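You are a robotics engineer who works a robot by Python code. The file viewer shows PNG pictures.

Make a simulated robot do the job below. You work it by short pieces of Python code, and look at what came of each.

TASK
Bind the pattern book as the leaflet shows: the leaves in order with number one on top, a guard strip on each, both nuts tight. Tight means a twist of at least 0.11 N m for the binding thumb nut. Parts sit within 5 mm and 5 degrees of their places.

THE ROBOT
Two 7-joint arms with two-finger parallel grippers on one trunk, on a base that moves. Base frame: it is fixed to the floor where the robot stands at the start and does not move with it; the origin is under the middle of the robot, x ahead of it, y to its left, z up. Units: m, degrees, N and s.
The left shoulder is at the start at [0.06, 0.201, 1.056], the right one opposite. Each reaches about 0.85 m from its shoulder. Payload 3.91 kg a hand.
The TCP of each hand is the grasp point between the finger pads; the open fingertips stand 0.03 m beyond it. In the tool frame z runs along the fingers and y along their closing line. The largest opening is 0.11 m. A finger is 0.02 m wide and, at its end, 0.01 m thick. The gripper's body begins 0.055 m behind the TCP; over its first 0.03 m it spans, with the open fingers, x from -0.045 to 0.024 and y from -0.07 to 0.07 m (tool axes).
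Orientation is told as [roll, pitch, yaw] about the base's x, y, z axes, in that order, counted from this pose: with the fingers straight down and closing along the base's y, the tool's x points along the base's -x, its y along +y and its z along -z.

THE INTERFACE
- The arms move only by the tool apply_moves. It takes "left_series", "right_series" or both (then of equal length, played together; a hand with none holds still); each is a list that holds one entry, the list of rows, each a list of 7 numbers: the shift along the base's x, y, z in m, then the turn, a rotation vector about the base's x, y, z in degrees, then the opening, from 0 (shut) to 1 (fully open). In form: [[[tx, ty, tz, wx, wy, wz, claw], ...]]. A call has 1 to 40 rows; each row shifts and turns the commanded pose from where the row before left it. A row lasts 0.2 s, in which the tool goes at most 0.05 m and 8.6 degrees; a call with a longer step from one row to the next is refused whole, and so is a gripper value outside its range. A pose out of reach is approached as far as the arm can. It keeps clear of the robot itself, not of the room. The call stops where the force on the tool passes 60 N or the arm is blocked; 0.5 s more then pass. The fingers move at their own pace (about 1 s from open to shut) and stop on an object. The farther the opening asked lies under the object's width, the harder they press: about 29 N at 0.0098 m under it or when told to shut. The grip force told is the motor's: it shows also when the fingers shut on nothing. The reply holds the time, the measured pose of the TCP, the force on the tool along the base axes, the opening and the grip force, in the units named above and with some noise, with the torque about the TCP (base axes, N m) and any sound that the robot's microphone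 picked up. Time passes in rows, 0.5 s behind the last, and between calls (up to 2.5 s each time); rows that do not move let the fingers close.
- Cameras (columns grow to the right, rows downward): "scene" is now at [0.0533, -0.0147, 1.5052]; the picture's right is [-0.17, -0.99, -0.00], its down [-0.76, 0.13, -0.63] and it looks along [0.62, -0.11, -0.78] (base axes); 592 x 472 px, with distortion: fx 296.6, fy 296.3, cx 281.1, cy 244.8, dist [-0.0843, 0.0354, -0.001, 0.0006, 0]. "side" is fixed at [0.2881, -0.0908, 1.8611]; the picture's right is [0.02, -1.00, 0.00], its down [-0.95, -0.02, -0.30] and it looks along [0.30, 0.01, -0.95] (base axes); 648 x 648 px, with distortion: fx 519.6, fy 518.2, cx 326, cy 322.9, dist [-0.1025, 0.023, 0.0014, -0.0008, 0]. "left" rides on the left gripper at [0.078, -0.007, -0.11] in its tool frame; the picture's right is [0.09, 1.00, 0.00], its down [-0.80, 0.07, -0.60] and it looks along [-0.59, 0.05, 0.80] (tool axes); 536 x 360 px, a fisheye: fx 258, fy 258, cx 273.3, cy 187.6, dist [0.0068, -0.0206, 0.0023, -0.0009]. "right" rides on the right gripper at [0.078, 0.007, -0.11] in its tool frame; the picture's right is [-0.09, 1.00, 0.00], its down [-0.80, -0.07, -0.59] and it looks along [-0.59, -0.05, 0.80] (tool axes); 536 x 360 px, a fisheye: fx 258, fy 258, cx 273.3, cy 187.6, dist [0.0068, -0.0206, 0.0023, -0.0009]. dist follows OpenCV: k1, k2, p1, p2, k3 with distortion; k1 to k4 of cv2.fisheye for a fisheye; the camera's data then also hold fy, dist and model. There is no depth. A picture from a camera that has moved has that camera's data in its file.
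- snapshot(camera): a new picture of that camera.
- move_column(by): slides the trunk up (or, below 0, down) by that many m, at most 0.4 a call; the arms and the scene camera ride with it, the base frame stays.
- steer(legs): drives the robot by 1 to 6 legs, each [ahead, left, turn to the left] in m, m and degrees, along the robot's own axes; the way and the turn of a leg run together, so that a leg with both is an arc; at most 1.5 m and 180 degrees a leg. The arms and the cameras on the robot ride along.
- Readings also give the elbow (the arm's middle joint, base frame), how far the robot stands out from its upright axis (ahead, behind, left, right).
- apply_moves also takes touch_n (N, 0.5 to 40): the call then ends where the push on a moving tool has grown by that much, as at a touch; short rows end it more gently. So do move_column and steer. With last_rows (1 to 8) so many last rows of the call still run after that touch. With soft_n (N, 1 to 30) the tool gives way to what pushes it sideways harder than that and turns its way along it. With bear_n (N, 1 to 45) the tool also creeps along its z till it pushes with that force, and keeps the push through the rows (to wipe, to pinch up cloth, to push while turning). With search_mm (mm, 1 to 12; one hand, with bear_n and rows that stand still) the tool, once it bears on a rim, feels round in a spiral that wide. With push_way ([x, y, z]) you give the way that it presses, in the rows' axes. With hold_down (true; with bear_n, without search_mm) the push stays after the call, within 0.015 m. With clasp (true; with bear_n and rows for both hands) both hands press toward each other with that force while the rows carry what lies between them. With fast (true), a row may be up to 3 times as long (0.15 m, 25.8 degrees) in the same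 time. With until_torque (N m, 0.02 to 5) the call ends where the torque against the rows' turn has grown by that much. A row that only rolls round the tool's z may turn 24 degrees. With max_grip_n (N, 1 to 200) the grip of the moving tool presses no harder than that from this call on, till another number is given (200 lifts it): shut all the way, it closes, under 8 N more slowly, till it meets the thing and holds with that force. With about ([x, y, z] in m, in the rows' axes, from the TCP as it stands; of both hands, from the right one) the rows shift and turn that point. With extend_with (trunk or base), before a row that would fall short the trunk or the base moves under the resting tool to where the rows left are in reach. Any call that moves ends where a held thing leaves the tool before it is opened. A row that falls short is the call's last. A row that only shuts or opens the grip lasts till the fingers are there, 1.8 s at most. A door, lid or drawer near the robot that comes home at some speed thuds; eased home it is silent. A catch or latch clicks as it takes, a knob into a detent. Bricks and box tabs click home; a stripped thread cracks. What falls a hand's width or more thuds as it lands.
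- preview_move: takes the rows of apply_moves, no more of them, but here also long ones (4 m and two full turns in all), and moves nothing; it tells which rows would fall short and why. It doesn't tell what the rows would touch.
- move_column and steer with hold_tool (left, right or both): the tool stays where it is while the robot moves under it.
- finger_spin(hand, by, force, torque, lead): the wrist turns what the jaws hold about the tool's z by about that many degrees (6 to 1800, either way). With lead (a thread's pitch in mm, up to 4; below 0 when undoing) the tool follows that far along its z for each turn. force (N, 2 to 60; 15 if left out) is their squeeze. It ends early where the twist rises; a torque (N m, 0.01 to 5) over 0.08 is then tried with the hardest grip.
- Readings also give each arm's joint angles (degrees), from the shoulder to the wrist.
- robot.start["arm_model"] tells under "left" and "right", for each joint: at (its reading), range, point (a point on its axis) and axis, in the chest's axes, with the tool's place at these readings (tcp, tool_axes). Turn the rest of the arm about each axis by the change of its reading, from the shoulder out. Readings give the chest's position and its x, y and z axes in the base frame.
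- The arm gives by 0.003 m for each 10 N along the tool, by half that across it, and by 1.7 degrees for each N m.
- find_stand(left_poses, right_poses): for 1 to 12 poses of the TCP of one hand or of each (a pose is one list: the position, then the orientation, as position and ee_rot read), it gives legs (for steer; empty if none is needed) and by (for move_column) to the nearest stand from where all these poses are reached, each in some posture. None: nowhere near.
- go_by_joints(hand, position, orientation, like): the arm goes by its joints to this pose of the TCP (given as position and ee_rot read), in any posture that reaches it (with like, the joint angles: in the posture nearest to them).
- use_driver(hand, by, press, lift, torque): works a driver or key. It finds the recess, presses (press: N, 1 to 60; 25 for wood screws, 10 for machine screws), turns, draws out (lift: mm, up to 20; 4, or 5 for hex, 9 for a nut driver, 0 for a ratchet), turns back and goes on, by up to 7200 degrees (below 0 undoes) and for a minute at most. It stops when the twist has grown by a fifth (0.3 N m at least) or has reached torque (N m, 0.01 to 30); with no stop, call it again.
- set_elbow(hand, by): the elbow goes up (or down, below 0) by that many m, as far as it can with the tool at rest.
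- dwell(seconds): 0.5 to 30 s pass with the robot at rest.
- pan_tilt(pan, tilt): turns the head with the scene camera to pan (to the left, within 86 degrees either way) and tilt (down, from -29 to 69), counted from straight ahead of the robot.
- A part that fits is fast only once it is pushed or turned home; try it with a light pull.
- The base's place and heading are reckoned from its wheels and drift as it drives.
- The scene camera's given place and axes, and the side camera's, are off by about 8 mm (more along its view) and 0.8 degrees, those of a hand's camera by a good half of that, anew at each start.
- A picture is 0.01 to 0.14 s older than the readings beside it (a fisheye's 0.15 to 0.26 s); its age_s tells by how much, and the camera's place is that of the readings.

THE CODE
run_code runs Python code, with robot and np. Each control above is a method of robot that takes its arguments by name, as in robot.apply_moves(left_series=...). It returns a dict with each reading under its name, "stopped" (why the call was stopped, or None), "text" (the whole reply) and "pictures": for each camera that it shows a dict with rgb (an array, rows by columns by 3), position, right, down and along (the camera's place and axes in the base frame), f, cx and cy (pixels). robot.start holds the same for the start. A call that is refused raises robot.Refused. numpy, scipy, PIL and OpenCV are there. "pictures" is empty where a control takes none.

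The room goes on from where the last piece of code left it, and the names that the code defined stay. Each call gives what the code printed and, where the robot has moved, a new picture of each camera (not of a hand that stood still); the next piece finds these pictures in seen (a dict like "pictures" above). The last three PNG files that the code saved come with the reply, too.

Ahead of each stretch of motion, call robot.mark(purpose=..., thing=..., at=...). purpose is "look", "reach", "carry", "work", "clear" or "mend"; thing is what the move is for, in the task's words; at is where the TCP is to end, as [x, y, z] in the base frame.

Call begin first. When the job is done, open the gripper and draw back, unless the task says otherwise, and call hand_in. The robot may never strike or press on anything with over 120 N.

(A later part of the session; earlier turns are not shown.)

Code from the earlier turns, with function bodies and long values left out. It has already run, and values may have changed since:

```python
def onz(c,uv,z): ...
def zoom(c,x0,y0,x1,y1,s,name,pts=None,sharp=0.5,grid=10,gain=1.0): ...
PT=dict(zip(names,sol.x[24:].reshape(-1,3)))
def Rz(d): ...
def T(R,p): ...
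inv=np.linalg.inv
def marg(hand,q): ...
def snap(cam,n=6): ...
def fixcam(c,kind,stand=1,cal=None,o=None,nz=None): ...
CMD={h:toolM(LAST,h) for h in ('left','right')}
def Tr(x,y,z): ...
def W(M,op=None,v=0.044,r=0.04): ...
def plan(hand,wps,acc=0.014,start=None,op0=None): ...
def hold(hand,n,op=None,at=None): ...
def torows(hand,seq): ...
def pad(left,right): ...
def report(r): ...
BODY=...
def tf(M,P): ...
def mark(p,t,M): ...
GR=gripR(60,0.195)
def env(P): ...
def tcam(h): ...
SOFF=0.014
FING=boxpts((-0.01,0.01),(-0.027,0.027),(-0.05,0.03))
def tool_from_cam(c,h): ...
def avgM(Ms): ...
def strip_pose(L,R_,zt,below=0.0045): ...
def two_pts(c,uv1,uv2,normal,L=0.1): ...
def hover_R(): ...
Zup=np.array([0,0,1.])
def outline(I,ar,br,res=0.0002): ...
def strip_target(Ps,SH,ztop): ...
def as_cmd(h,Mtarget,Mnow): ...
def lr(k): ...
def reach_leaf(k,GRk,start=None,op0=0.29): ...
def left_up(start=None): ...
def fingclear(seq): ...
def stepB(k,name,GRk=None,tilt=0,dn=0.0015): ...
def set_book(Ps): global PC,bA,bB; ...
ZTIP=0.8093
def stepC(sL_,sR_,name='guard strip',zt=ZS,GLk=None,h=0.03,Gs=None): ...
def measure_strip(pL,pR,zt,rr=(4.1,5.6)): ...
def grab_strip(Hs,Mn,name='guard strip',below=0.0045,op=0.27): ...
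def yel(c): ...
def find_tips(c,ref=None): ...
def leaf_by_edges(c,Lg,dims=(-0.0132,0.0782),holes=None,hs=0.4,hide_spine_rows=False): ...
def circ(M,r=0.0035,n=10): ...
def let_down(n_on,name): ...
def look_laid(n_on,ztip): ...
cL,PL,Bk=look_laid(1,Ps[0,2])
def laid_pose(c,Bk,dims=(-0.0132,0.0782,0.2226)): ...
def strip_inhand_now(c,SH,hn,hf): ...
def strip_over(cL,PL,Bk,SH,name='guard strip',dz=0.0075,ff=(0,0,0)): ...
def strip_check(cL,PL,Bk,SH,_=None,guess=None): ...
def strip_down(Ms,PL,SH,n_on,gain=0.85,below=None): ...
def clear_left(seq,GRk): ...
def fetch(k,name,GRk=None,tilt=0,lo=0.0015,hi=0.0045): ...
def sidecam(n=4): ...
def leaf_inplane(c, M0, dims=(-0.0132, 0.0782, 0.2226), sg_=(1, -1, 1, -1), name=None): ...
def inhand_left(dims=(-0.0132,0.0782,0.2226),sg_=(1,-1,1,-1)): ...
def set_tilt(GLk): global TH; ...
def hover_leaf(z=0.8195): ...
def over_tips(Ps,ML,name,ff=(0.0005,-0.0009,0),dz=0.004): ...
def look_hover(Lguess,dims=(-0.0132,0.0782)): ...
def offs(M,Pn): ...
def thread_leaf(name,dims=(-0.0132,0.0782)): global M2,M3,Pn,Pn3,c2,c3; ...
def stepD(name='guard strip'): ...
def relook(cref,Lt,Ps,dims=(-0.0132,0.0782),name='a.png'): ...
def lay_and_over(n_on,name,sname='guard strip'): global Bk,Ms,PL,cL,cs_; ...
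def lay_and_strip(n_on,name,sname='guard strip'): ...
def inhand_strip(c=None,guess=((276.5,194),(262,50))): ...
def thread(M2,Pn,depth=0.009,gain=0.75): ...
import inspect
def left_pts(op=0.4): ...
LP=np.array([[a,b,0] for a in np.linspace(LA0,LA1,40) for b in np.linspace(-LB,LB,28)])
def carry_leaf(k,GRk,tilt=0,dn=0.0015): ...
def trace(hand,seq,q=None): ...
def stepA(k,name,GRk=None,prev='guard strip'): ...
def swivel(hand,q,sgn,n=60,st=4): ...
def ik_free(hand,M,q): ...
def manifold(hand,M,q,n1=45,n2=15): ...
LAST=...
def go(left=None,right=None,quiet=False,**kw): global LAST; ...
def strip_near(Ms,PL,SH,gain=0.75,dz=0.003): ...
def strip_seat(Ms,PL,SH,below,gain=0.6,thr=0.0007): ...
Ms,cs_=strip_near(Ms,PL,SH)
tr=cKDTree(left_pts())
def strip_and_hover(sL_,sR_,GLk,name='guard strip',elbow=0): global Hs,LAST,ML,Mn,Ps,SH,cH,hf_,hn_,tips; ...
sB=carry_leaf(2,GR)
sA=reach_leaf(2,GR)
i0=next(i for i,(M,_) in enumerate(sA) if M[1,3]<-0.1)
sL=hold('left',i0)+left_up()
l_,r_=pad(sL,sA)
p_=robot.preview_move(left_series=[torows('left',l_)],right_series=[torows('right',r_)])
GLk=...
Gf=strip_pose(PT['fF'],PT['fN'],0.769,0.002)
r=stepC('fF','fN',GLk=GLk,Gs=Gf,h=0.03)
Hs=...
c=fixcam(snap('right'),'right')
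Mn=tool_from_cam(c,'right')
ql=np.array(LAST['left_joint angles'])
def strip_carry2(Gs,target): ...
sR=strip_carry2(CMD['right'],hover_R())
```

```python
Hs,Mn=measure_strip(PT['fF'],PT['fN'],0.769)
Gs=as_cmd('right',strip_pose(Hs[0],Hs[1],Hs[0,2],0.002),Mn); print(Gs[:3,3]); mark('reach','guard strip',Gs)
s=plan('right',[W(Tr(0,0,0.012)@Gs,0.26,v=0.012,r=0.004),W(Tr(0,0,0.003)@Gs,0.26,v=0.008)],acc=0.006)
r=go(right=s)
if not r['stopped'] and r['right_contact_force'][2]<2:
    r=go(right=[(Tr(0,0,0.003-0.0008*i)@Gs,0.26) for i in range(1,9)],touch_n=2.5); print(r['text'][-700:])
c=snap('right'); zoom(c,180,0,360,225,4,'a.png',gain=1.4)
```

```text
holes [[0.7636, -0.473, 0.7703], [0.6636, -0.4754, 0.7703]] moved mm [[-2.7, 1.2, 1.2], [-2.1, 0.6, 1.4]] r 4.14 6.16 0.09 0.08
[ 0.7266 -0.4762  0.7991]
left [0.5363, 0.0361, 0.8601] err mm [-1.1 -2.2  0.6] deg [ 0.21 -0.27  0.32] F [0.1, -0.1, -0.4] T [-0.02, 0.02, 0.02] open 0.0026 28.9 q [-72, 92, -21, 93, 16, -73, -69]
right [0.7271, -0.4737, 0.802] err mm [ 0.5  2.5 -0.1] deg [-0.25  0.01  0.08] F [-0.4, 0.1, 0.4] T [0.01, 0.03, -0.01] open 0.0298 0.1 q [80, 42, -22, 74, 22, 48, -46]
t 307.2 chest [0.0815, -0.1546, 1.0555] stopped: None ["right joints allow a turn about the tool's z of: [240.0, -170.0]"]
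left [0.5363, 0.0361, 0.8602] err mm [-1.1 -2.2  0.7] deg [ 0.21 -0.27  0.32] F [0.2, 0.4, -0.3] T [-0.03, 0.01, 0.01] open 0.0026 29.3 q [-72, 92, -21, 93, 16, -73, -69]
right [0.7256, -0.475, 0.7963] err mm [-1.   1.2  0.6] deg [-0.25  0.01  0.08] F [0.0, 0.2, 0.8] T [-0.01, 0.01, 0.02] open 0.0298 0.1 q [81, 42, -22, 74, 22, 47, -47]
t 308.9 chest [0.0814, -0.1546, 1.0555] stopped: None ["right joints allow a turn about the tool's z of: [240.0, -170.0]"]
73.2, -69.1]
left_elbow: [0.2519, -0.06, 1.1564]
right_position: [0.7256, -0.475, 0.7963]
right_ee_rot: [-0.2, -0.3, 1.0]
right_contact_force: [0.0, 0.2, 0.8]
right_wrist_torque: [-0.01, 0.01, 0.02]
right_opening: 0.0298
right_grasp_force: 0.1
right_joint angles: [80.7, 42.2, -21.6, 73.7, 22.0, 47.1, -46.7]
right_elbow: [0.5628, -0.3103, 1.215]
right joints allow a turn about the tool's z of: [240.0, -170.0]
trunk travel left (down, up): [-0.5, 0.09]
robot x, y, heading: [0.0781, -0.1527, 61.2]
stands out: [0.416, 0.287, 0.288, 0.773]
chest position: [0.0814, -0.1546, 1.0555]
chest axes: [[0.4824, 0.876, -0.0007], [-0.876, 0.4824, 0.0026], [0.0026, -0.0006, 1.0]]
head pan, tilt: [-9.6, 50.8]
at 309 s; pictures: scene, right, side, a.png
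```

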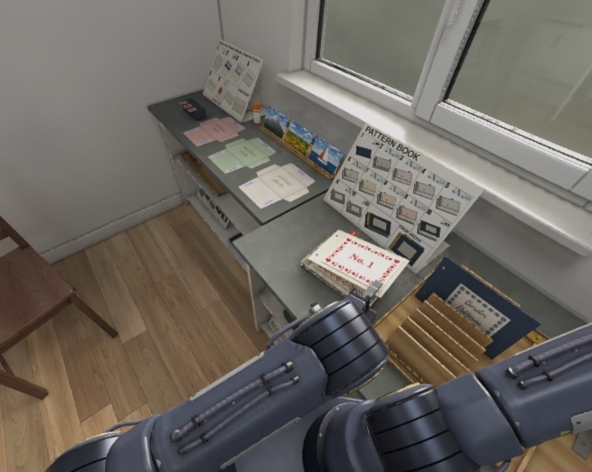

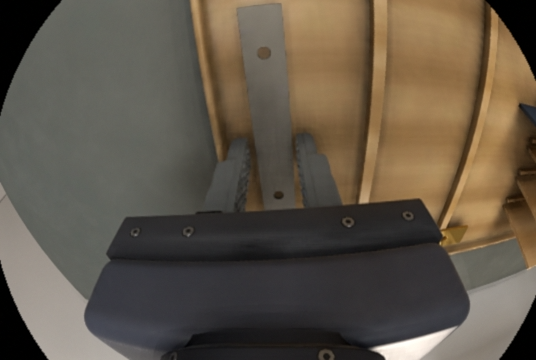

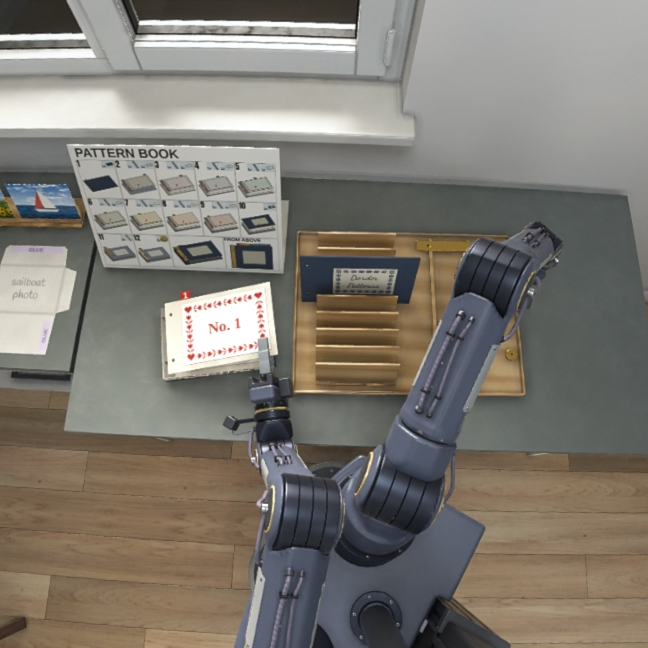

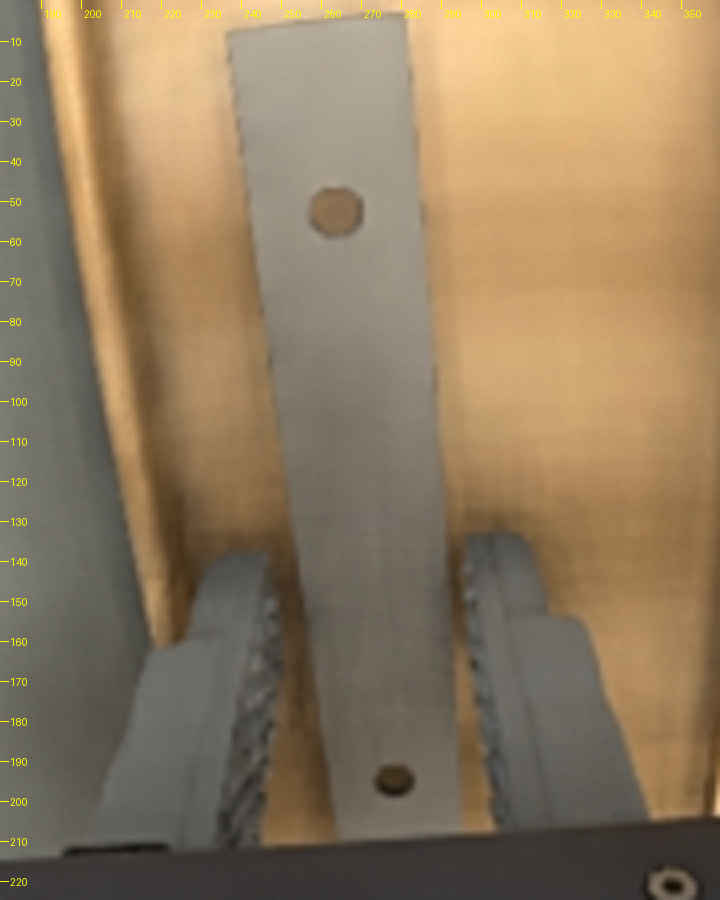

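```python
SH,hn_,hf_=inhand_strip(c)
G0=CMD['right'].copy()
r=go(right=[(Tr(0,0,-0.0006*i)@G0,0.26) for i in range(1,8)],touch_n=2.5); print(r['stopped'])
c=snap('right'); SH,hn_,hf_=inhand_strip(c)
```

```text
in hand [[-0.0368, 0.0011, 0.0265], [0.0632, 0.0005, 0.0265]] [([278.23, 194.7], 4.92), ([263.6, 52.64], 7.08)]
left [0.5363, 0.0361, 0.8601] err mm [-1.1 -2.2  0.6] deg [ 0.21 -0.27  0.32] F [-0.1, 0.0, 0.1] T [-0.04, 0.03, 0.02] open 0.0026 28.9 q [-72, 92, -21, 93, 16, -73, -69]
right [0.7253, -0.4747, 0.7963] err mm [0. 0. 0.] deg [0. 0. 0.] F [-0.4, -0.4, 1.0] T [0.0, 0.0, 0.02] open 0.0298 0.1 q [81, 42, -22, 74, 22, 47, -47]
t 310.1 chest [0.0814, -0.1547, 1.0555] stopped: stopped in row 3 (right hand): the force on the tool changed by as much as was asked; the commanded pose now lies on the row's line, as far along as the tool got ["right joints allow a turn about the tool's z of: [240.0, -170.0]", "stopped in row 3 (right hand): the force on the tool changed by as much as was asked; the commanded pose now lies on the row's line, as far along as the tool got"]
stopped in row 3 (right hand): the force on the tool changed by as much as was asked; the commanded pose now lies on the row's line, as far along as the tool got
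in hand [[-0.0374, 0.0012, 0.0265], [0.0626, 0.0006, 0.0265]] [([278.33, 195.26], 5.01), ([263.91, 53.58], 6.86)]
at 310 s; pictures: scene, side
```

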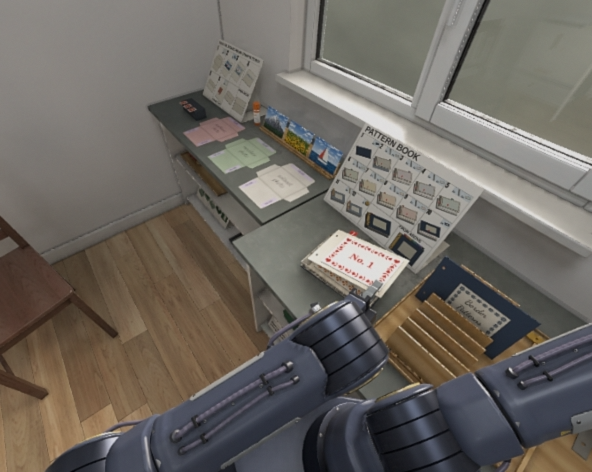

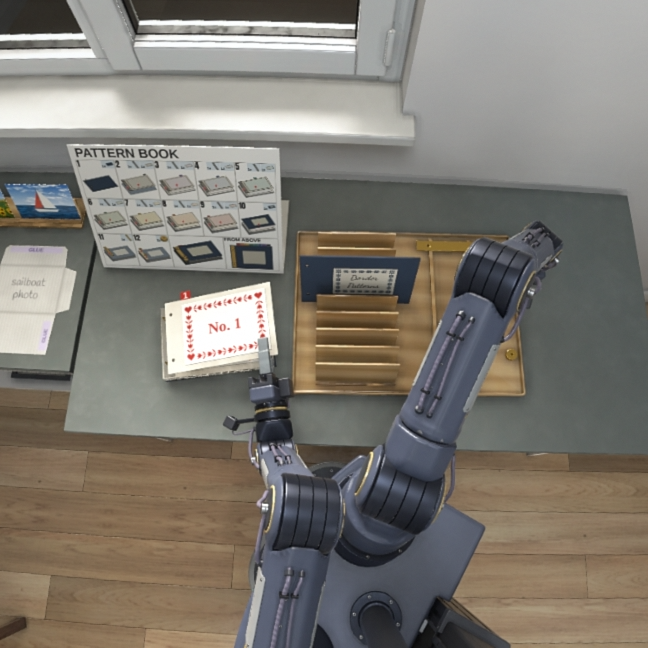

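```python
CMD['right']=G0.copy()
r=go(right=hold('right',1,0))
c=snap('right'); SH,hn_,hf_=inhand_strip(c); zoom(c,160,0,380,225,3,'b.png',pts=[hn_,hf_],gain=1.3)
if 0.02<r['right_opening']<0.025 and np.linalg.norm(r['right_contact_force'])<8:
    sR=strip_carry2(CMD['right'],hover_R()); mark('carry','guard strip',sR[-1][0])
    r=go(right=sR[:3]); c=snap('right'); SH2,_,_=inhand_strip(c); zoom(c,160,0,380,225,3,'a.png',gain=1.3)
```

```text
left [0.5363, 0.0361, 0.8602] err mm [-1.1 -2.2  0.7] deg [ 0.21 -0.27  0.32] F [0.3, -0.2, -0.3] T [-0.02, 0.05, -0.01] open 0.0026 28.8 q [-72, 92, -21, 93, 16, -73, -69]
right [0.7254, -0.4744, 0.7957] err mm [-1.2  1.8 -0. ] deg [-0.26  0.11  0.08] F [-0.6, 0.5, 0.0] T [-0.06, -0.01, -0.01] open 0.0229 29.0 q [80, 42, -22, 74, 22, 47, -46]
t 310.9 chest [0.0814, -0.1546, 1.0555] stopped: None ['left_mean force: [-0.03, 0.34, -0.06]', 'right_mean force: [0.14, 0.12, -0.05]', "right joints allow a turn about the tool's z of: [240.0, -170.0]"]
in hand [[-0.0374, 0.0001, 0.0258], [0.0626, -0.0, 0.0258]] [([276.83, 195.99], 4.53), ([262.74, 53.9], 7.06)]
left [0.5362, 0.0361, 0.8601] err mm [-1.2 -2.2  0.6] deg [ 0.21 -0.27  0.32] F [0.1, -0.5, -0.1] T [-0.08, 0.01, 0.01] open 0.0026 28.9 q [-72, 92, -21, 93, 16, -73, -69]
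right [0.7259, -0.4739, 0.8338] err mm [-0.7  2.3 -1. ] deg [-0.26  0.11  0.08] F [0.0, -0.7, 0.5] T [0.01, 0.02, 0.03] open 0.0229 29.4 q [80, 38, -23, 74, 20, 51, -47]
t 311.8 chest [0.0813, -0.1546, 1.0555] stopped: None ["right joints allow a turn about the tool's z of: [240.0, -170.0]"]
in hand [[-0.0374, -0.0001, 0.0257], [0.0626, -0.0, 0.0257]] [([276.63, 196.03], 5.05), ([262.68, 53.81], 6.6)]
at 312 s; pictures: scene, right, side, b.png, a.png
```

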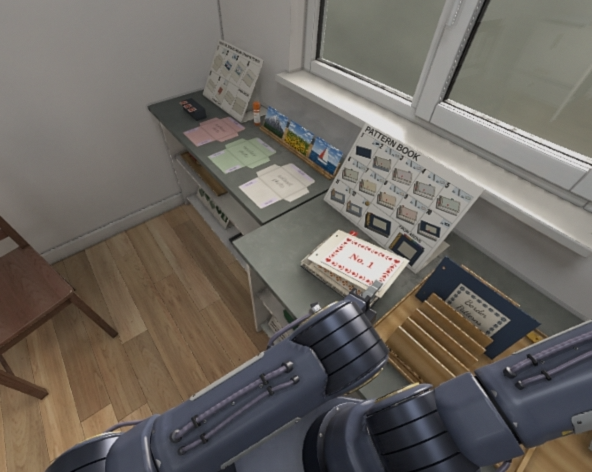

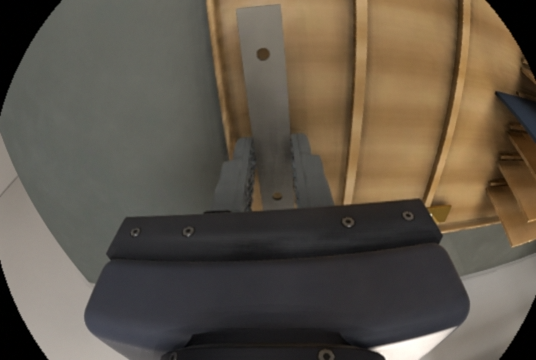

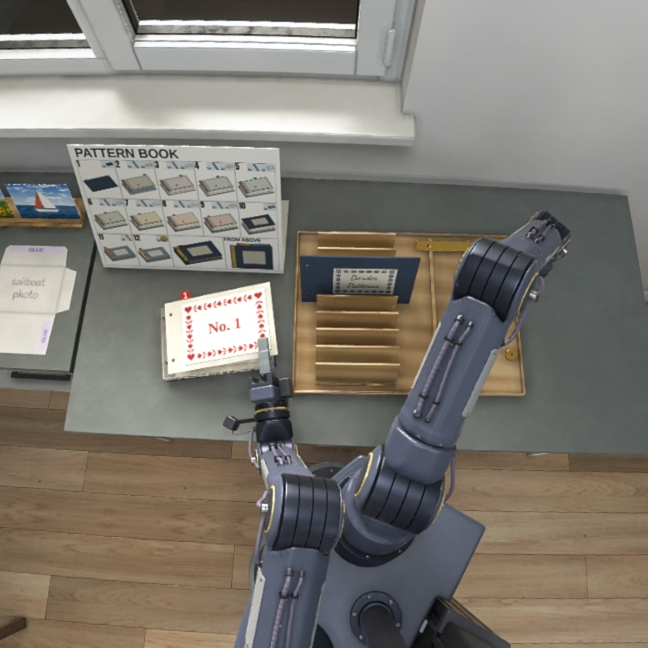

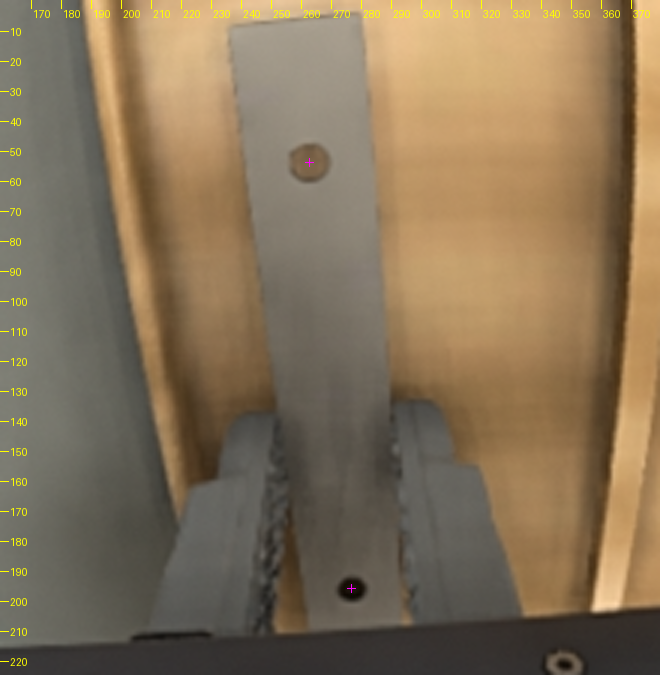

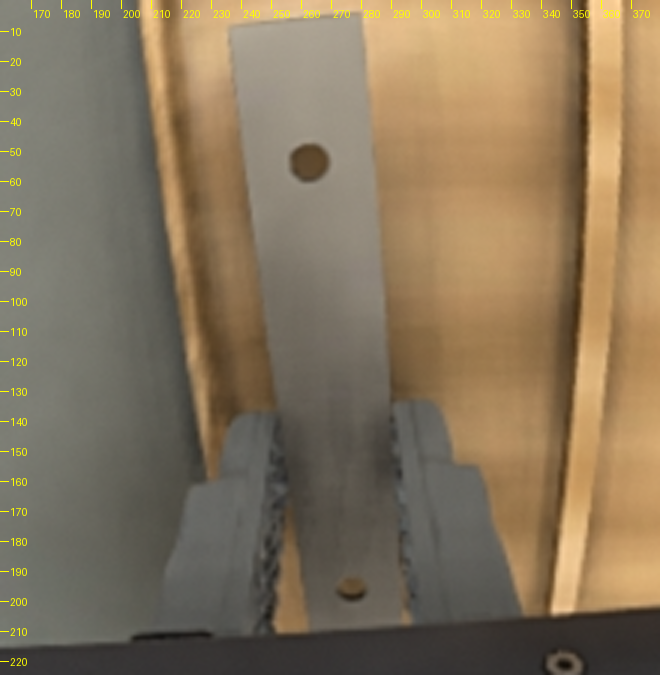

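```python
r=robot.set_elbow(hand='left',by=0.02); LAST=r; report(r); print(r['left_elbow'])
rest=plan('right',[W(M,0,r=0.02) for M,_ in sR[5::3]+[sR[-1]]]) if False else sR[3:]
p_=robot.preview_move(right_series=[torows('right',rest)]); print(p_['text'])
if 'every row' in p_['text']:
    r=go(right=rest+[rest[-1]]*2); print(r['right_elbow'])
    if not r['stopped']:
        cH,Ps,ML,tips=look_hover(hover_leaf()); inhand_strip(cH)
```

```text
left [0.5365, 0.036, 0.8603] err mm [-0.9 -2.3  0.8] deg [ 0.21 -0.27  0.22] F [1.0, -0.6, 0.0] T [-0.06, 0.02, -0.02] open 0.0026 28.9 q [-67, 91, -16, 93, 12, -75, -74]
right [0.727, -0.474, 0.8339] err mm [ 0.4  2.2 -0.9] deg [-0.26  0.11  0.08] F [-0.7, 0.1, 0.0] T [0.02, -0.05, 0.0] open 0.0229 28.7 q [80, 38, -22, 74, 20, 51, -47]
t 312.6 chest [0.0814, -0.156, 1.0559] stopped: None []
[0.2523, -0.0321, 1.162]
every row is in reach
left [0.5364, 0.0363, 0.8601] err mm [-1.  -2.   0.6] deg [ 0.21 -0.27  0.32] F [0.2, -0.8, -0.9] T [-0.07, 0.02, -0.03] open 0.0026 29.1 q [-68, 91, -16, 93, 13, -74, -74]
right [0.5441, 0.3019, 0.8921] err mm [0.3 1.8 0.6] deg [0.39 0.07 0.21] F [-0.2, -1.0, -0.4] T [0.02, 0.0, -0.05] open 0.0229 29.3 q [9, 60, 25, 60, -44, 71, -106]
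t 319.0 chest [0.081, -0.1543, 1.0555] stopped: None ['left_mean force: [-0.2, -0.25, 0.13]', 'right_mean force: [0.27, 0.23, -0.26]', "right joints allow a turn about the tool's z of: [240.0, -70.0]"]
[0.5073, 0.0027, 1.1993]
tips [[328.54, 145.65], [328.86, 31.0]] [[0.5262, 0.2505, 0.8107], [0.6248, 0.2673, 0.8107]]
holes [[0.5286, 0.2313, 0.8223], [0.6272, 0.2475, 0.8224]] tilt [11.26  0.04] fit 0.39 [40, 40, 38]
in hand [[-0.0368, -0.0001, 0.025], [0.0632, 0.0, 0.025]] [([276.58, 196.04], 5.28), ([262.63, 53.01], 6.82)]
at 319 s; pictures: scene, right, side, a.png
```

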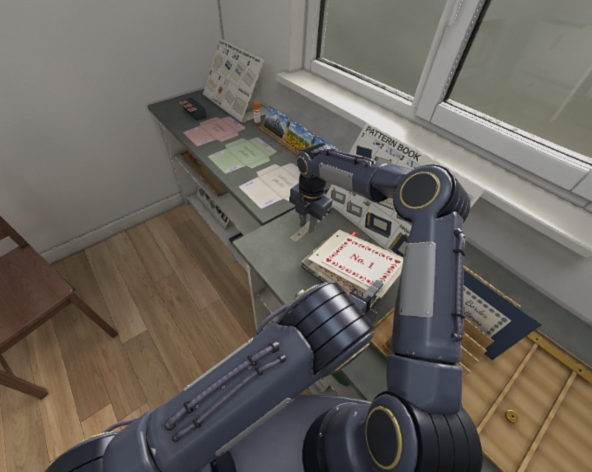

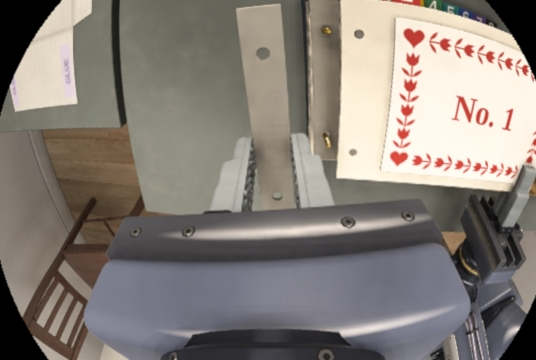

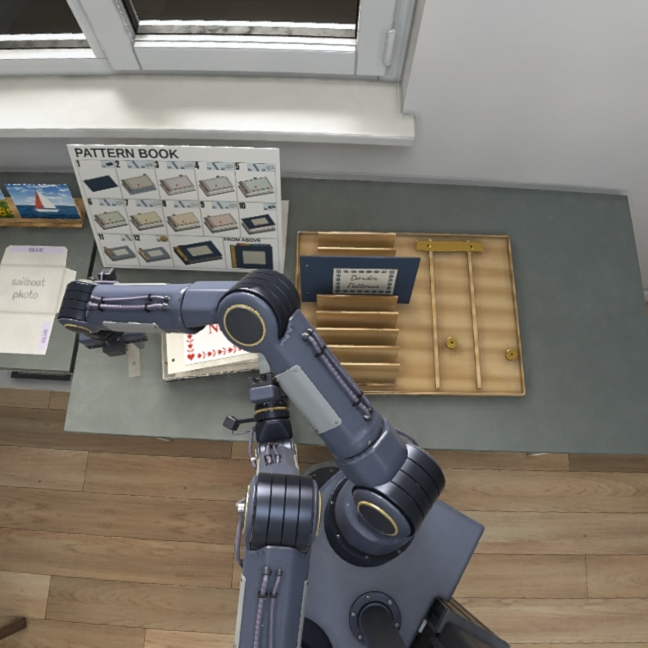

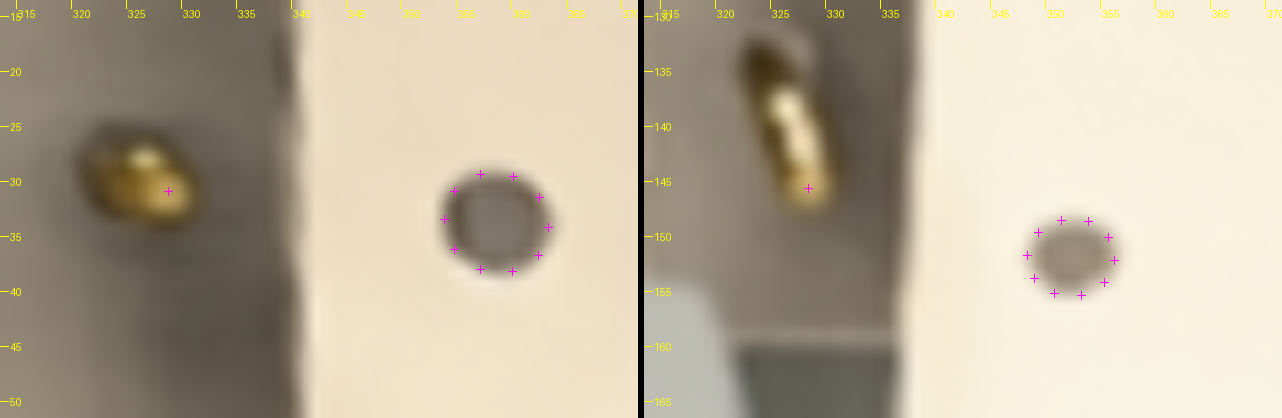

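```python
SH=two_pts(tcam('right'),np.array([276.65,195.7]),np.array([262.63,53.01]),Zup); print(SH)
ok=thread_leaf('leaf number 1'); print(ok)
```

```text
[[-0.0369 -0.      0.0255]
 [ 0.0631 -0.      0.0255]]
left [0.5355, 0.0563, 0.8538] err mm [-0.6 -2.2  0.2] deg [ 0.38 -0.09  0.43] F [0.4, 0.1, -0.2] T [-0.06, 0.03, -0.01] open 0.0026 29.1 q [-66, 91, -17, 93, 11, -75, -73]
right [0.5441, 0.3019, 0.8923] err mm [0.3 1.8 0.8] deg [0.39 0.07 0.21] F [-0.1, 0.3, -0.2] T [0.02, 0.02, 0.01] open 0.0229 28.6 q [9, 60, 25, 60, -44, 71, -106]
t 320.3 chest [0.0811, -0.1543, 1.0555] stopped: None ["left joints allow a turn about the tool's z of: [30.0, -330.0]"]
bg shift [ 0.15 -0.08] tip blob shift [-0.95  0.12] from hole centre 1.79
holes minus tips (a,b,z) mm [[0.0, -0.71, 6.02], [-0.48, -0.69, 5.97]] tilt [11.4  -0.03] fit 0.51
TCP z 0.8392777738631482 body clearance [0.0201 0.0032 0.2675]
left [0.534, 0.0562, 0.839] err mm [-1.9 -2.5 -0.3] deg [ 0.21 -0.29  0.07] F [0.1, -0.2, -0.3] T [-0.01, 0.06, 0.02] open 0.0026 29.1 q [-65, 94, -17, 91, 10, -76, -72]
right [0.5441, 0.302, 0.8923] err mm [0.3 1.9 0.8] deg [0.39 0.07 0.21] F [0.6, -0.1, 0.5] T [-0.01, -0.02, -0.01] open 0.0229 28.7 q [9, 60, 25, 60, -44, 71, -106]
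t 322.0 chest [0.0811, -0.1543, 1.0555] stopped: None ["left joints allow a turn about the tool's z of: [30.0, -320.0]"]
bg shift [ 0.15 -0.1 ] tip blob shift [-1.35 -0.5 ] from hole centre 0.94
holes minus tips (a,b,z) mm [[0.54, 0.24, -9.63], [0.92, 0.35, -9.65]] tilt [11.78 -0.01] fit 0.47
True
at 322 s; pictures: scene, left, side, a.png, b.png
```

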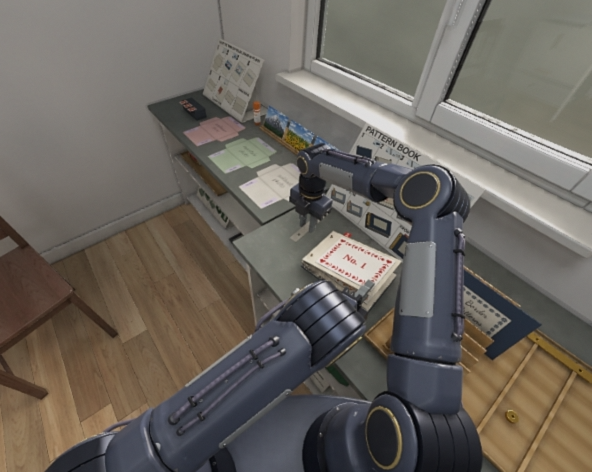

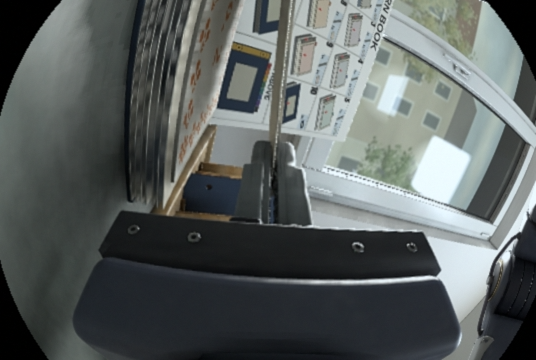

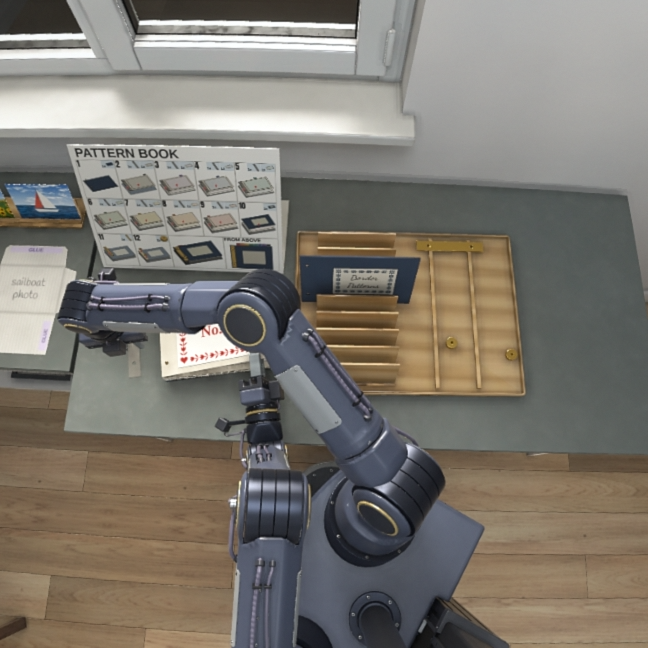

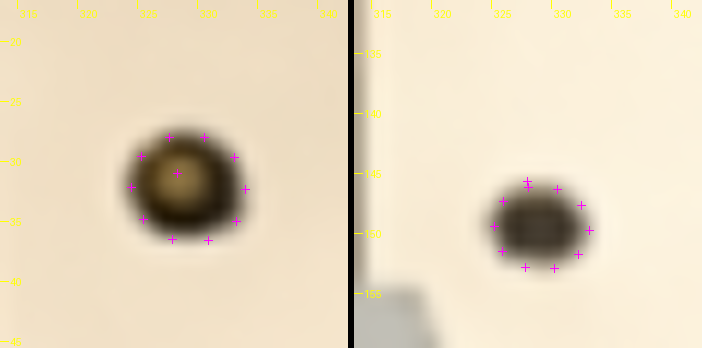

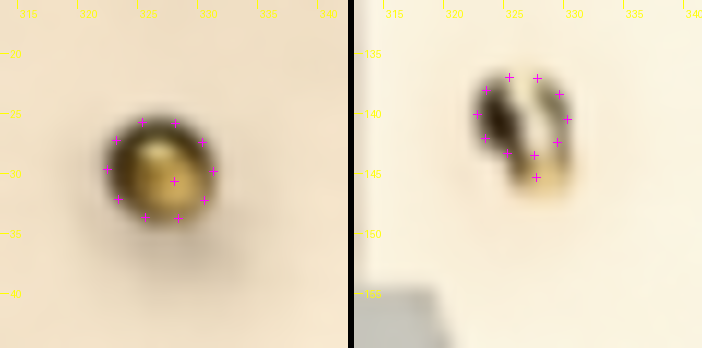

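```python
ok=lay_and_over(7,'leaf number 1'); print(ok)
```

```text
opening 0.5402184390194468
left [0.4833, 0.048, 0.8411] err mm [ 1.7 -1.6  1.9] deg [ 0.16 -0.    0.01] F [-1.3, 0.5, 0.3] T [-0.02, 0.0, 0.02] open 0.0596 0.1 q [-66, 92, -16, 102, 11, -85, -72]
right [0.5441, 0.3019, 0.8924] err mm [0.3 1.8 0.9] deg [0.39 0.07 0.21] F [-0.3, 0.1, -0.8] T [0.0, 0.0, 0.02] open 0.0229 28.9 q [9, 60, 25, 60, -44, 71, -106]
t 325.6 chest [0.0809, -0.1543, 1.0551] stopped: None ["left joints allow a turn about the tool's z of: [30.0, -330.0]"]
tips [[328.59, 145.04], [328.24, 31.09]] [[0.5264, 0.2504, 0.8101], [0.6246, 0.2677, 0.8101]] z by spacing 0.8095
below tips 20.9 expected 17.3 offset [ 0.3 -1.6] yaw -1.05 tilt [0.19 0.06] 0.53
left [0.4832, 0.048, 0.8411] err mm [ 1.6 -1.6  1.9] deg [ 0.16 -0.    0.01] F [0.7, 0.5, 0.5] T [0.0, 0.01, 0.01] open 0.0596 0.0 q [-66, 92, -16, 102, 11, -85, -72]
right [0.5606, 0.2556, 0.8427] err mm [-0.2  1.   0.7] deg [ 0.43 -0.08  0.19] F [-1.1, -0.3, 0.0] T [-0.01, 0.0, -0.02] open 0.0229 28.9 q [15, 58, 23, 71, -46, 62, -105]
t 327.3 chest [0.081, -0.1544, 1.0552] stopped: None ["right joints allow a turn about the tool's z of: [240.0, -70.0]"]
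tips minus holes (tool) mm [[0.05, -0.57, 8.6], [-0.25, -0.69, 8.64]] rms 0.32 adj [ 0.3 -0.  -1.9] [ 0.16 -0.01 -0.11]
True
at 327 s; pictures: scene, right, left, side, c.png, a.png
```

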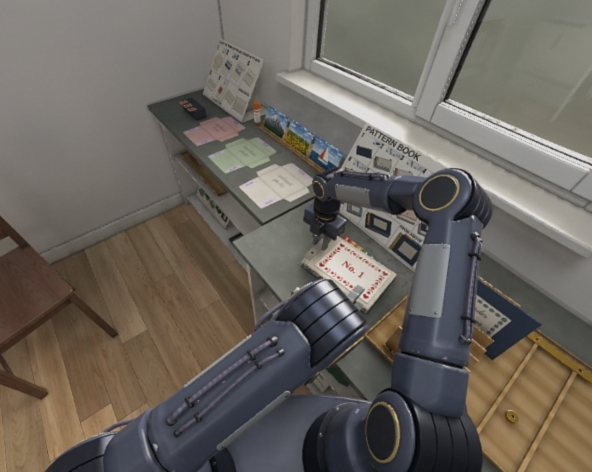

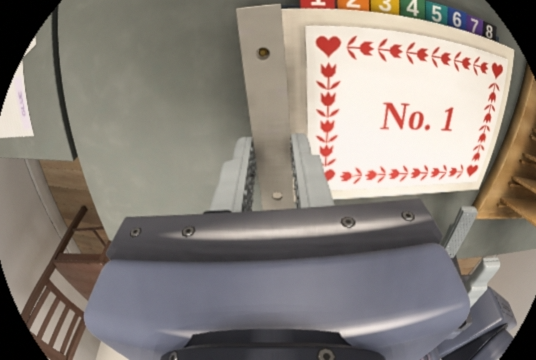

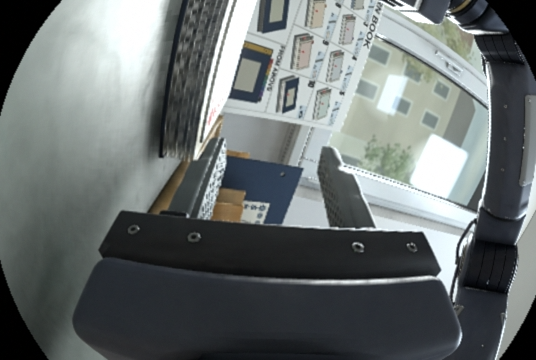

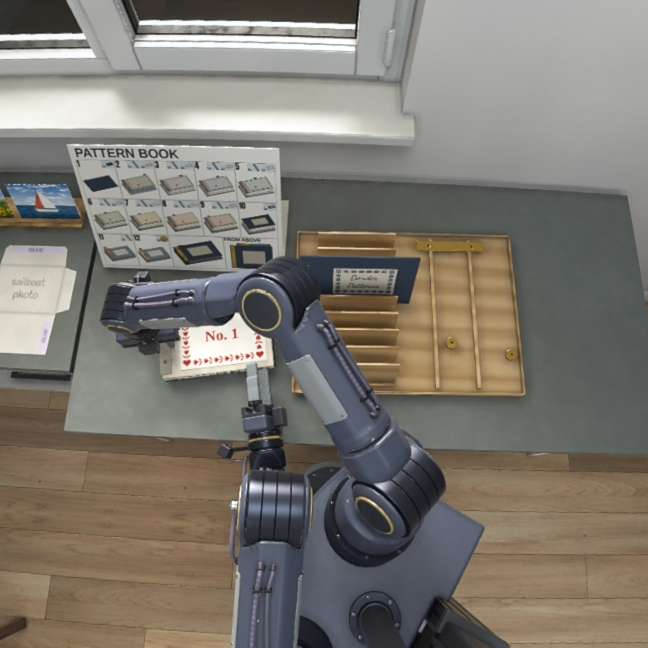

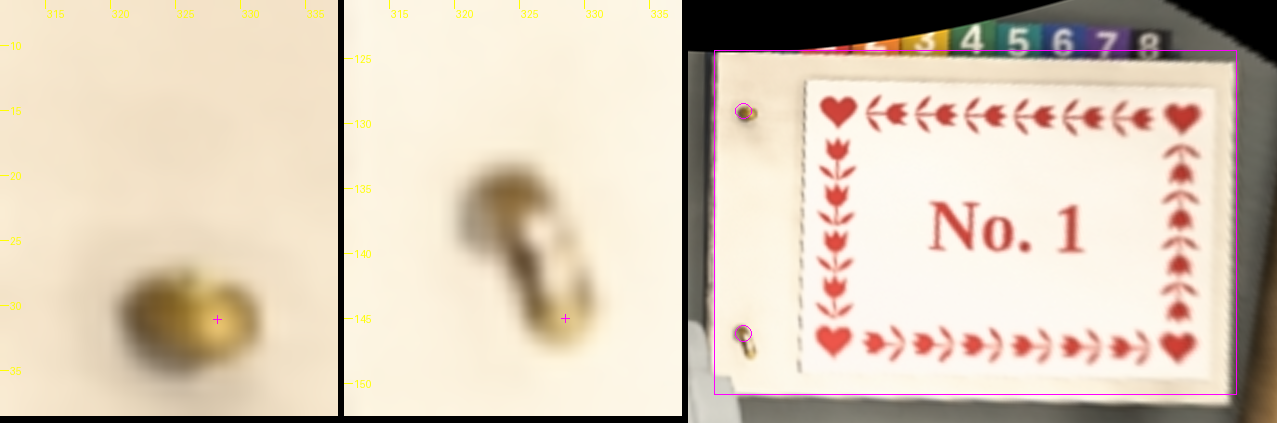

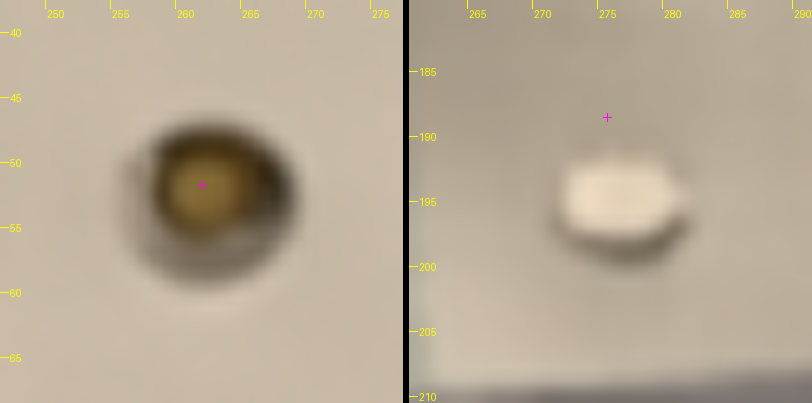

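```python
r=strip_seat(Ms,PL,SH,0.0198,thr=0.001)
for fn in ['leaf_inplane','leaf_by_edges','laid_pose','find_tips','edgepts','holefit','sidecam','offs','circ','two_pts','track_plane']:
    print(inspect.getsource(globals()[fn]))
```

```text
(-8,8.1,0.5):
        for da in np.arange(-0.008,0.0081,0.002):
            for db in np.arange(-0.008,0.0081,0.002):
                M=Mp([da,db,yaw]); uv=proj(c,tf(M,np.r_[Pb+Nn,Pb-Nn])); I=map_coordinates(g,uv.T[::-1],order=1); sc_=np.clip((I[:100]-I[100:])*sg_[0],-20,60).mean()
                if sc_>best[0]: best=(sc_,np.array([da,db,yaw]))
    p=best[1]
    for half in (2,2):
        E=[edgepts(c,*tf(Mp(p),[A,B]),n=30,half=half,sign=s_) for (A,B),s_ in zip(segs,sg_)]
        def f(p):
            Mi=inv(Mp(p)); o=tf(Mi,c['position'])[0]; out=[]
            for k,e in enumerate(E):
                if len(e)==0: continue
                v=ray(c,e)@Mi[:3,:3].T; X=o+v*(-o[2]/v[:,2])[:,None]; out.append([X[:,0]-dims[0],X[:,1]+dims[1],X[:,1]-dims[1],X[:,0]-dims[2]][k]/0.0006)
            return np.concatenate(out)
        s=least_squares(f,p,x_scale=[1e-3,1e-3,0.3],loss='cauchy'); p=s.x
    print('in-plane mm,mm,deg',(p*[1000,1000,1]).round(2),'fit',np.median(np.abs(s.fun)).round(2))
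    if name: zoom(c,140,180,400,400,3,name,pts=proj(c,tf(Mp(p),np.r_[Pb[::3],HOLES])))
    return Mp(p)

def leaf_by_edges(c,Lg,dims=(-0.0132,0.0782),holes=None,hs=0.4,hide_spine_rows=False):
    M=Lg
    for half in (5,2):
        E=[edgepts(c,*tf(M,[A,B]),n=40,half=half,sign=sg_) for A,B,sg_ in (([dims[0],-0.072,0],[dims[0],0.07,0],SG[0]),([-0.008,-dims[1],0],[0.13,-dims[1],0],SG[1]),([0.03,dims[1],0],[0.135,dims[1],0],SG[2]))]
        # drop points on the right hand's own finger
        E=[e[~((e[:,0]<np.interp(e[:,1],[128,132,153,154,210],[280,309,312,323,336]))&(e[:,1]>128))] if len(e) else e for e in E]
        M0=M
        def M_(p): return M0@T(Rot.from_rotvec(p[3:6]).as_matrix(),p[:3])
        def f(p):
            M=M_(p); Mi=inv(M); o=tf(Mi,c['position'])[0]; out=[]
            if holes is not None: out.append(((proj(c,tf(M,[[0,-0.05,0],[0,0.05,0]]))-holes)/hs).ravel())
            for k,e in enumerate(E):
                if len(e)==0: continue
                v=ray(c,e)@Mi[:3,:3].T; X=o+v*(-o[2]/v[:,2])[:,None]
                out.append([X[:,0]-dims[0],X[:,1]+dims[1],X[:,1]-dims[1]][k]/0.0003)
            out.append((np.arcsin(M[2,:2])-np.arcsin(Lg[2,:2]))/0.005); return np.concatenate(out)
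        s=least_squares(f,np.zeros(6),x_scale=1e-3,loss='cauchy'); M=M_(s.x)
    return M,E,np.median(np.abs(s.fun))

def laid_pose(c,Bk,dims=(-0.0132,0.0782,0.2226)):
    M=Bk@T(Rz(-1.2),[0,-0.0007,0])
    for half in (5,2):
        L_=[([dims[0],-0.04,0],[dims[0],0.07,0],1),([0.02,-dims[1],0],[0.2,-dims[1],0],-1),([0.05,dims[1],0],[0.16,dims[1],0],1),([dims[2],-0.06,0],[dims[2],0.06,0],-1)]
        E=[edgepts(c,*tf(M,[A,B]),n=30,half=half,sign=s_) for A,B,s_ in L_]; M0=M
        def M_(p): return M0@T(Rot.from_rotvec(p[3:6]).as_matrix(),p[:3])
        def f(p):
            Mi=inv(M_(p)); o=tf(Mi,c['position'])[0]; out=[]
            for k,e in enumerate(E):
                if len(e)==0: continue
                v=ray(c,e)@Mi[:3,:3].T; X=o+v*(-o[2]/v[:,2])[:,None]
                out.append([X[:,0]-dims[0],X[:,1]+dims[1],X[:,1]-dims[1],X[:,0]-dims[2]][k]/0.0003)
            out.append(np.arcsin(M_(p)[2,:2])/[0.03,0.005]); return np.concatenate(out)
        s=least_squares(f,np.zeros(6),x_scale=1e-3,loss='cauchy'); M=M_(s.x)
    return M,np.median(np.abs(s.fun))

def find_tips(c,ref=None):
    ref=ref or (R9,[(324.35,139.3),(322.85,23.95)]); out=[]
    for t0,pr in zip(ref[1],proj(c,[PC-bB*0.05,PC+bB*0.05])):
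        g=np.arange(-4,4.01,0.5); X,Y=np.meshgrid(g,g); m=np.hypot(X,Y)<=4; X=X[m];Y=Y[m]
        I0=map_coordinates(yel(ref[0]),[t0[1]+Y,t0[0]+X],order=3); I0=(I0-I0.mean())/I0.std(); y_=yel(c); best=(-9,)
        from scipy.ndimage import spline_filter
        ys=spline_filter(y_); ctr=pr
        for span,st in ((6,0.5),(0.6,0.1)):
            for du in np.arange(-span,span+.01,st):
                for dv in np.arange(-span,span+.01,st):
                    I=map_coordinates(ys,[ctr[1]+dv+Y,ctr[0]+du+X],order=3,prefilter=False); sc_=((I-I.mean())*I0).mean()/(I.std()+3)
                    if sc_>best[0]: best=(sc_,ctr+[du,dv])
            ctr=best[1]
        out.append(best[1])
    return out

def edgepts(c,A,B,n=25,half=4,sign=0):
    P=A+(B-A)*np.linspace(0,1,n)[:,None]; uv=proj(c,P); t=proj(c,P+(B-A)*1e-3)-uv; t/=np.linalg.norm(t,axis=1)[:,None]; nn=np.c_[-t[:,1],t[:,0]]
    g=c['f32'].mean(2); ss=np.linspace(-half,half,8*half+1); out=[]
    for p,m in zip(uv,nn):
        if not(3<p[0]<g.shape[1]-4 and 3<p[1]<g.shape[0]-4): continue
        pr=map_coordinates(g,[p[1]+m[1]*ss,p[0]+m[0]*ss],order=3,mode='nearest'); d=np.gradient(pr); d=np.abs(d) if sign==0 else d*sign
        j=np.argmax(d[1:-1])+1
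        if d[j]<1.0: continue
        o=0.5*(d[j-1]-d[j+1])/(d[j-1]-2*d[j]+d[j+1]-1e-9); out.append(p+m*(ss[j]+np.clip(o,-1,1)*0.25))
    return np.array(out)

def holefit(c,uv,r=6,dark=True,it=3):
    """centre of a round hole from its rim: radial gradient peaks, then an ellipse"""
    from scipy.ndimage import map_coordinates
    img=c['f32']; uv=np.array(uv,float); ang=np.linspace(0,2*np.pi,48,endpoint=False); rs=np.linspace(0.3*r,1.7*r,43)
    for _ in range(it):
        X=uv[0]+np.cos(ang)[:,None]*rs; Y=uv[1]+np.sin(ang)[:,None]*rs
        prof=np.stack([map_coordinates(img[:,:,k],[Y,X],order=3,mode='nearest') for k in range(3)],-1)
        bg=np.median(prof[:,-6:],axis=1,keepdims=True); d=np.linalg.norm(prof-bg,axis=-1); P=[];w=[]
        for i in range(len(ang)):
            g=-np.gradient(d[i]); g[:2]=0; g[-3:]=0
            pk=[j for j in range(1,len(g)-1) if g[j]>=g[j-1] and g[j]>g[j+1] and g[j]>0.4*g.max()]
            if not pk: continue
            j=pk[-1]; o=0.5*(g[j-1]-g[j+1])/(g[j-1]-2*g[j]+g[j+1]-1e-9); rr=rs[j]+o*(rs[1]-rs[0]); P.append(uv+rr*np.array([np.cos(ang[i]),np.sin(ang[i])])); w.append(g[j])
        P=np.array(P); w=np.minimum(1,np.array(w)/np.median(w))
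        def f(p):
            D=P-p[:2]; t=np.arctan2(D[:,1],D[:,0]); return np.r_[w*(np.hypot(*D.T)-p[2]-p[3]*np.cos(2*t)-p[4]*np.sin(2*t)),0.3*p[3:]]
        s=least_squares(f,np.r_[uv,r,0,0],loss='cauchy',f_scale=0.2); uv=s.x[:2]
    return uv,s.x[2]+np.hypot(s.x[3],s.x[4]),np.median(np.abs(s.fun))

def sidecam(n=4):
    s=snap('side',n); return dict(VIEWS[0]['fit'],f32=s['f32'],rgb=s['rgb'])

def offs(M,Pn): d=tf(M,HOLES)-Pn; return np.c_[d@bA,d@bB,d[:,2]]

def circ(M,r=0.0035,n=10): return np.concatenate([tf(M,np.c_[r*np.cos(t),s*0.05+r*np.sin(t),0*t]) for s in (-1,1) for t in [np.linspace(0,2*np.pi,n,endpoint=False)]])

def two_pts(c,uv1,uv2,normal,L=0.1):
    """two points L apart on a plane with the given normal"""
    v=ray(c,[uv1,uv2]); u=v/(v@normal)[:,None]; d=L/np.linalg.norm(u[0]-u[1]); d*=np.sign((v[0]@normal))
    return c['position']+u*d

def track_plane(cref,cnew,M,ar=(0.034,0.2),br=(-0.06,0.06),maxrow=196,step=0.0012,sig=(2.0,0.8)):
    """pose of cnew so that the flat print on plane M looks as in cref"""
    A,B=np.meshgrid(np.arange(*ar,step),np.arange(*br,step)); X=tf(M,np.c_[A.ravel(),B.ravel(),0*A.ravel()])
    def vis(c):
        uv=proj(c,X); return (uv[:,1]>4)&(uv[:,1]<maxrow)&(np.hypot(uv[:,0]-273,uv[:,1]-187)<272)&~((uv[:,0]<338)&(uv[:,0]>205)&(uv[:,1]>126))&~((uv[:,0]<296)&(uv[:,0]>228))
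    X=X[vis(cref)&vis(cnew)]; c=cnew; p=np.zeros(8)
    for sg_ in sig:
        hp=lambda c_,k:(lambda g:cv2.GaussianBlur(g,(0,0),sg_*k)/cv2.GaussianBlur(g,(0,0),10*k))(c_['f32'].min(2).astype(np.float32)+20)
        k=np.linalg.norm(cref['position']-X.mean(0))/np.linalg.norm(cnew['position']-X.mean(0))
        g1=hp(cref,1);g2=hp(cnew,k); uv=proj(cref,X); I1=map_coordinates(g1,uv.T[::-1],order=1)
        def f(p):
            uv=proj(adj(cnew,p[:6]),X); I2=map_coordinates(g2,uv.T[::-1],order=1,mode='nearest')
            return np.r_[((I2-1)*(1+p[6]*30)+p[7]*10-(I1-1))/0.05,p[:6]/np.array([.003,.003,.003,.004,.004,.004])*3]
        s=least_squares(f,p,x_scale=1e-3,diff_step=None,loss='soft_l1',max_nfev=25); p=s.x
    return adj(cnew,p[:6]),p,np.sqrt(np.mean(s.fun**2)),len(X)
at 329 s; pictures: scene, right, side, b.png
```

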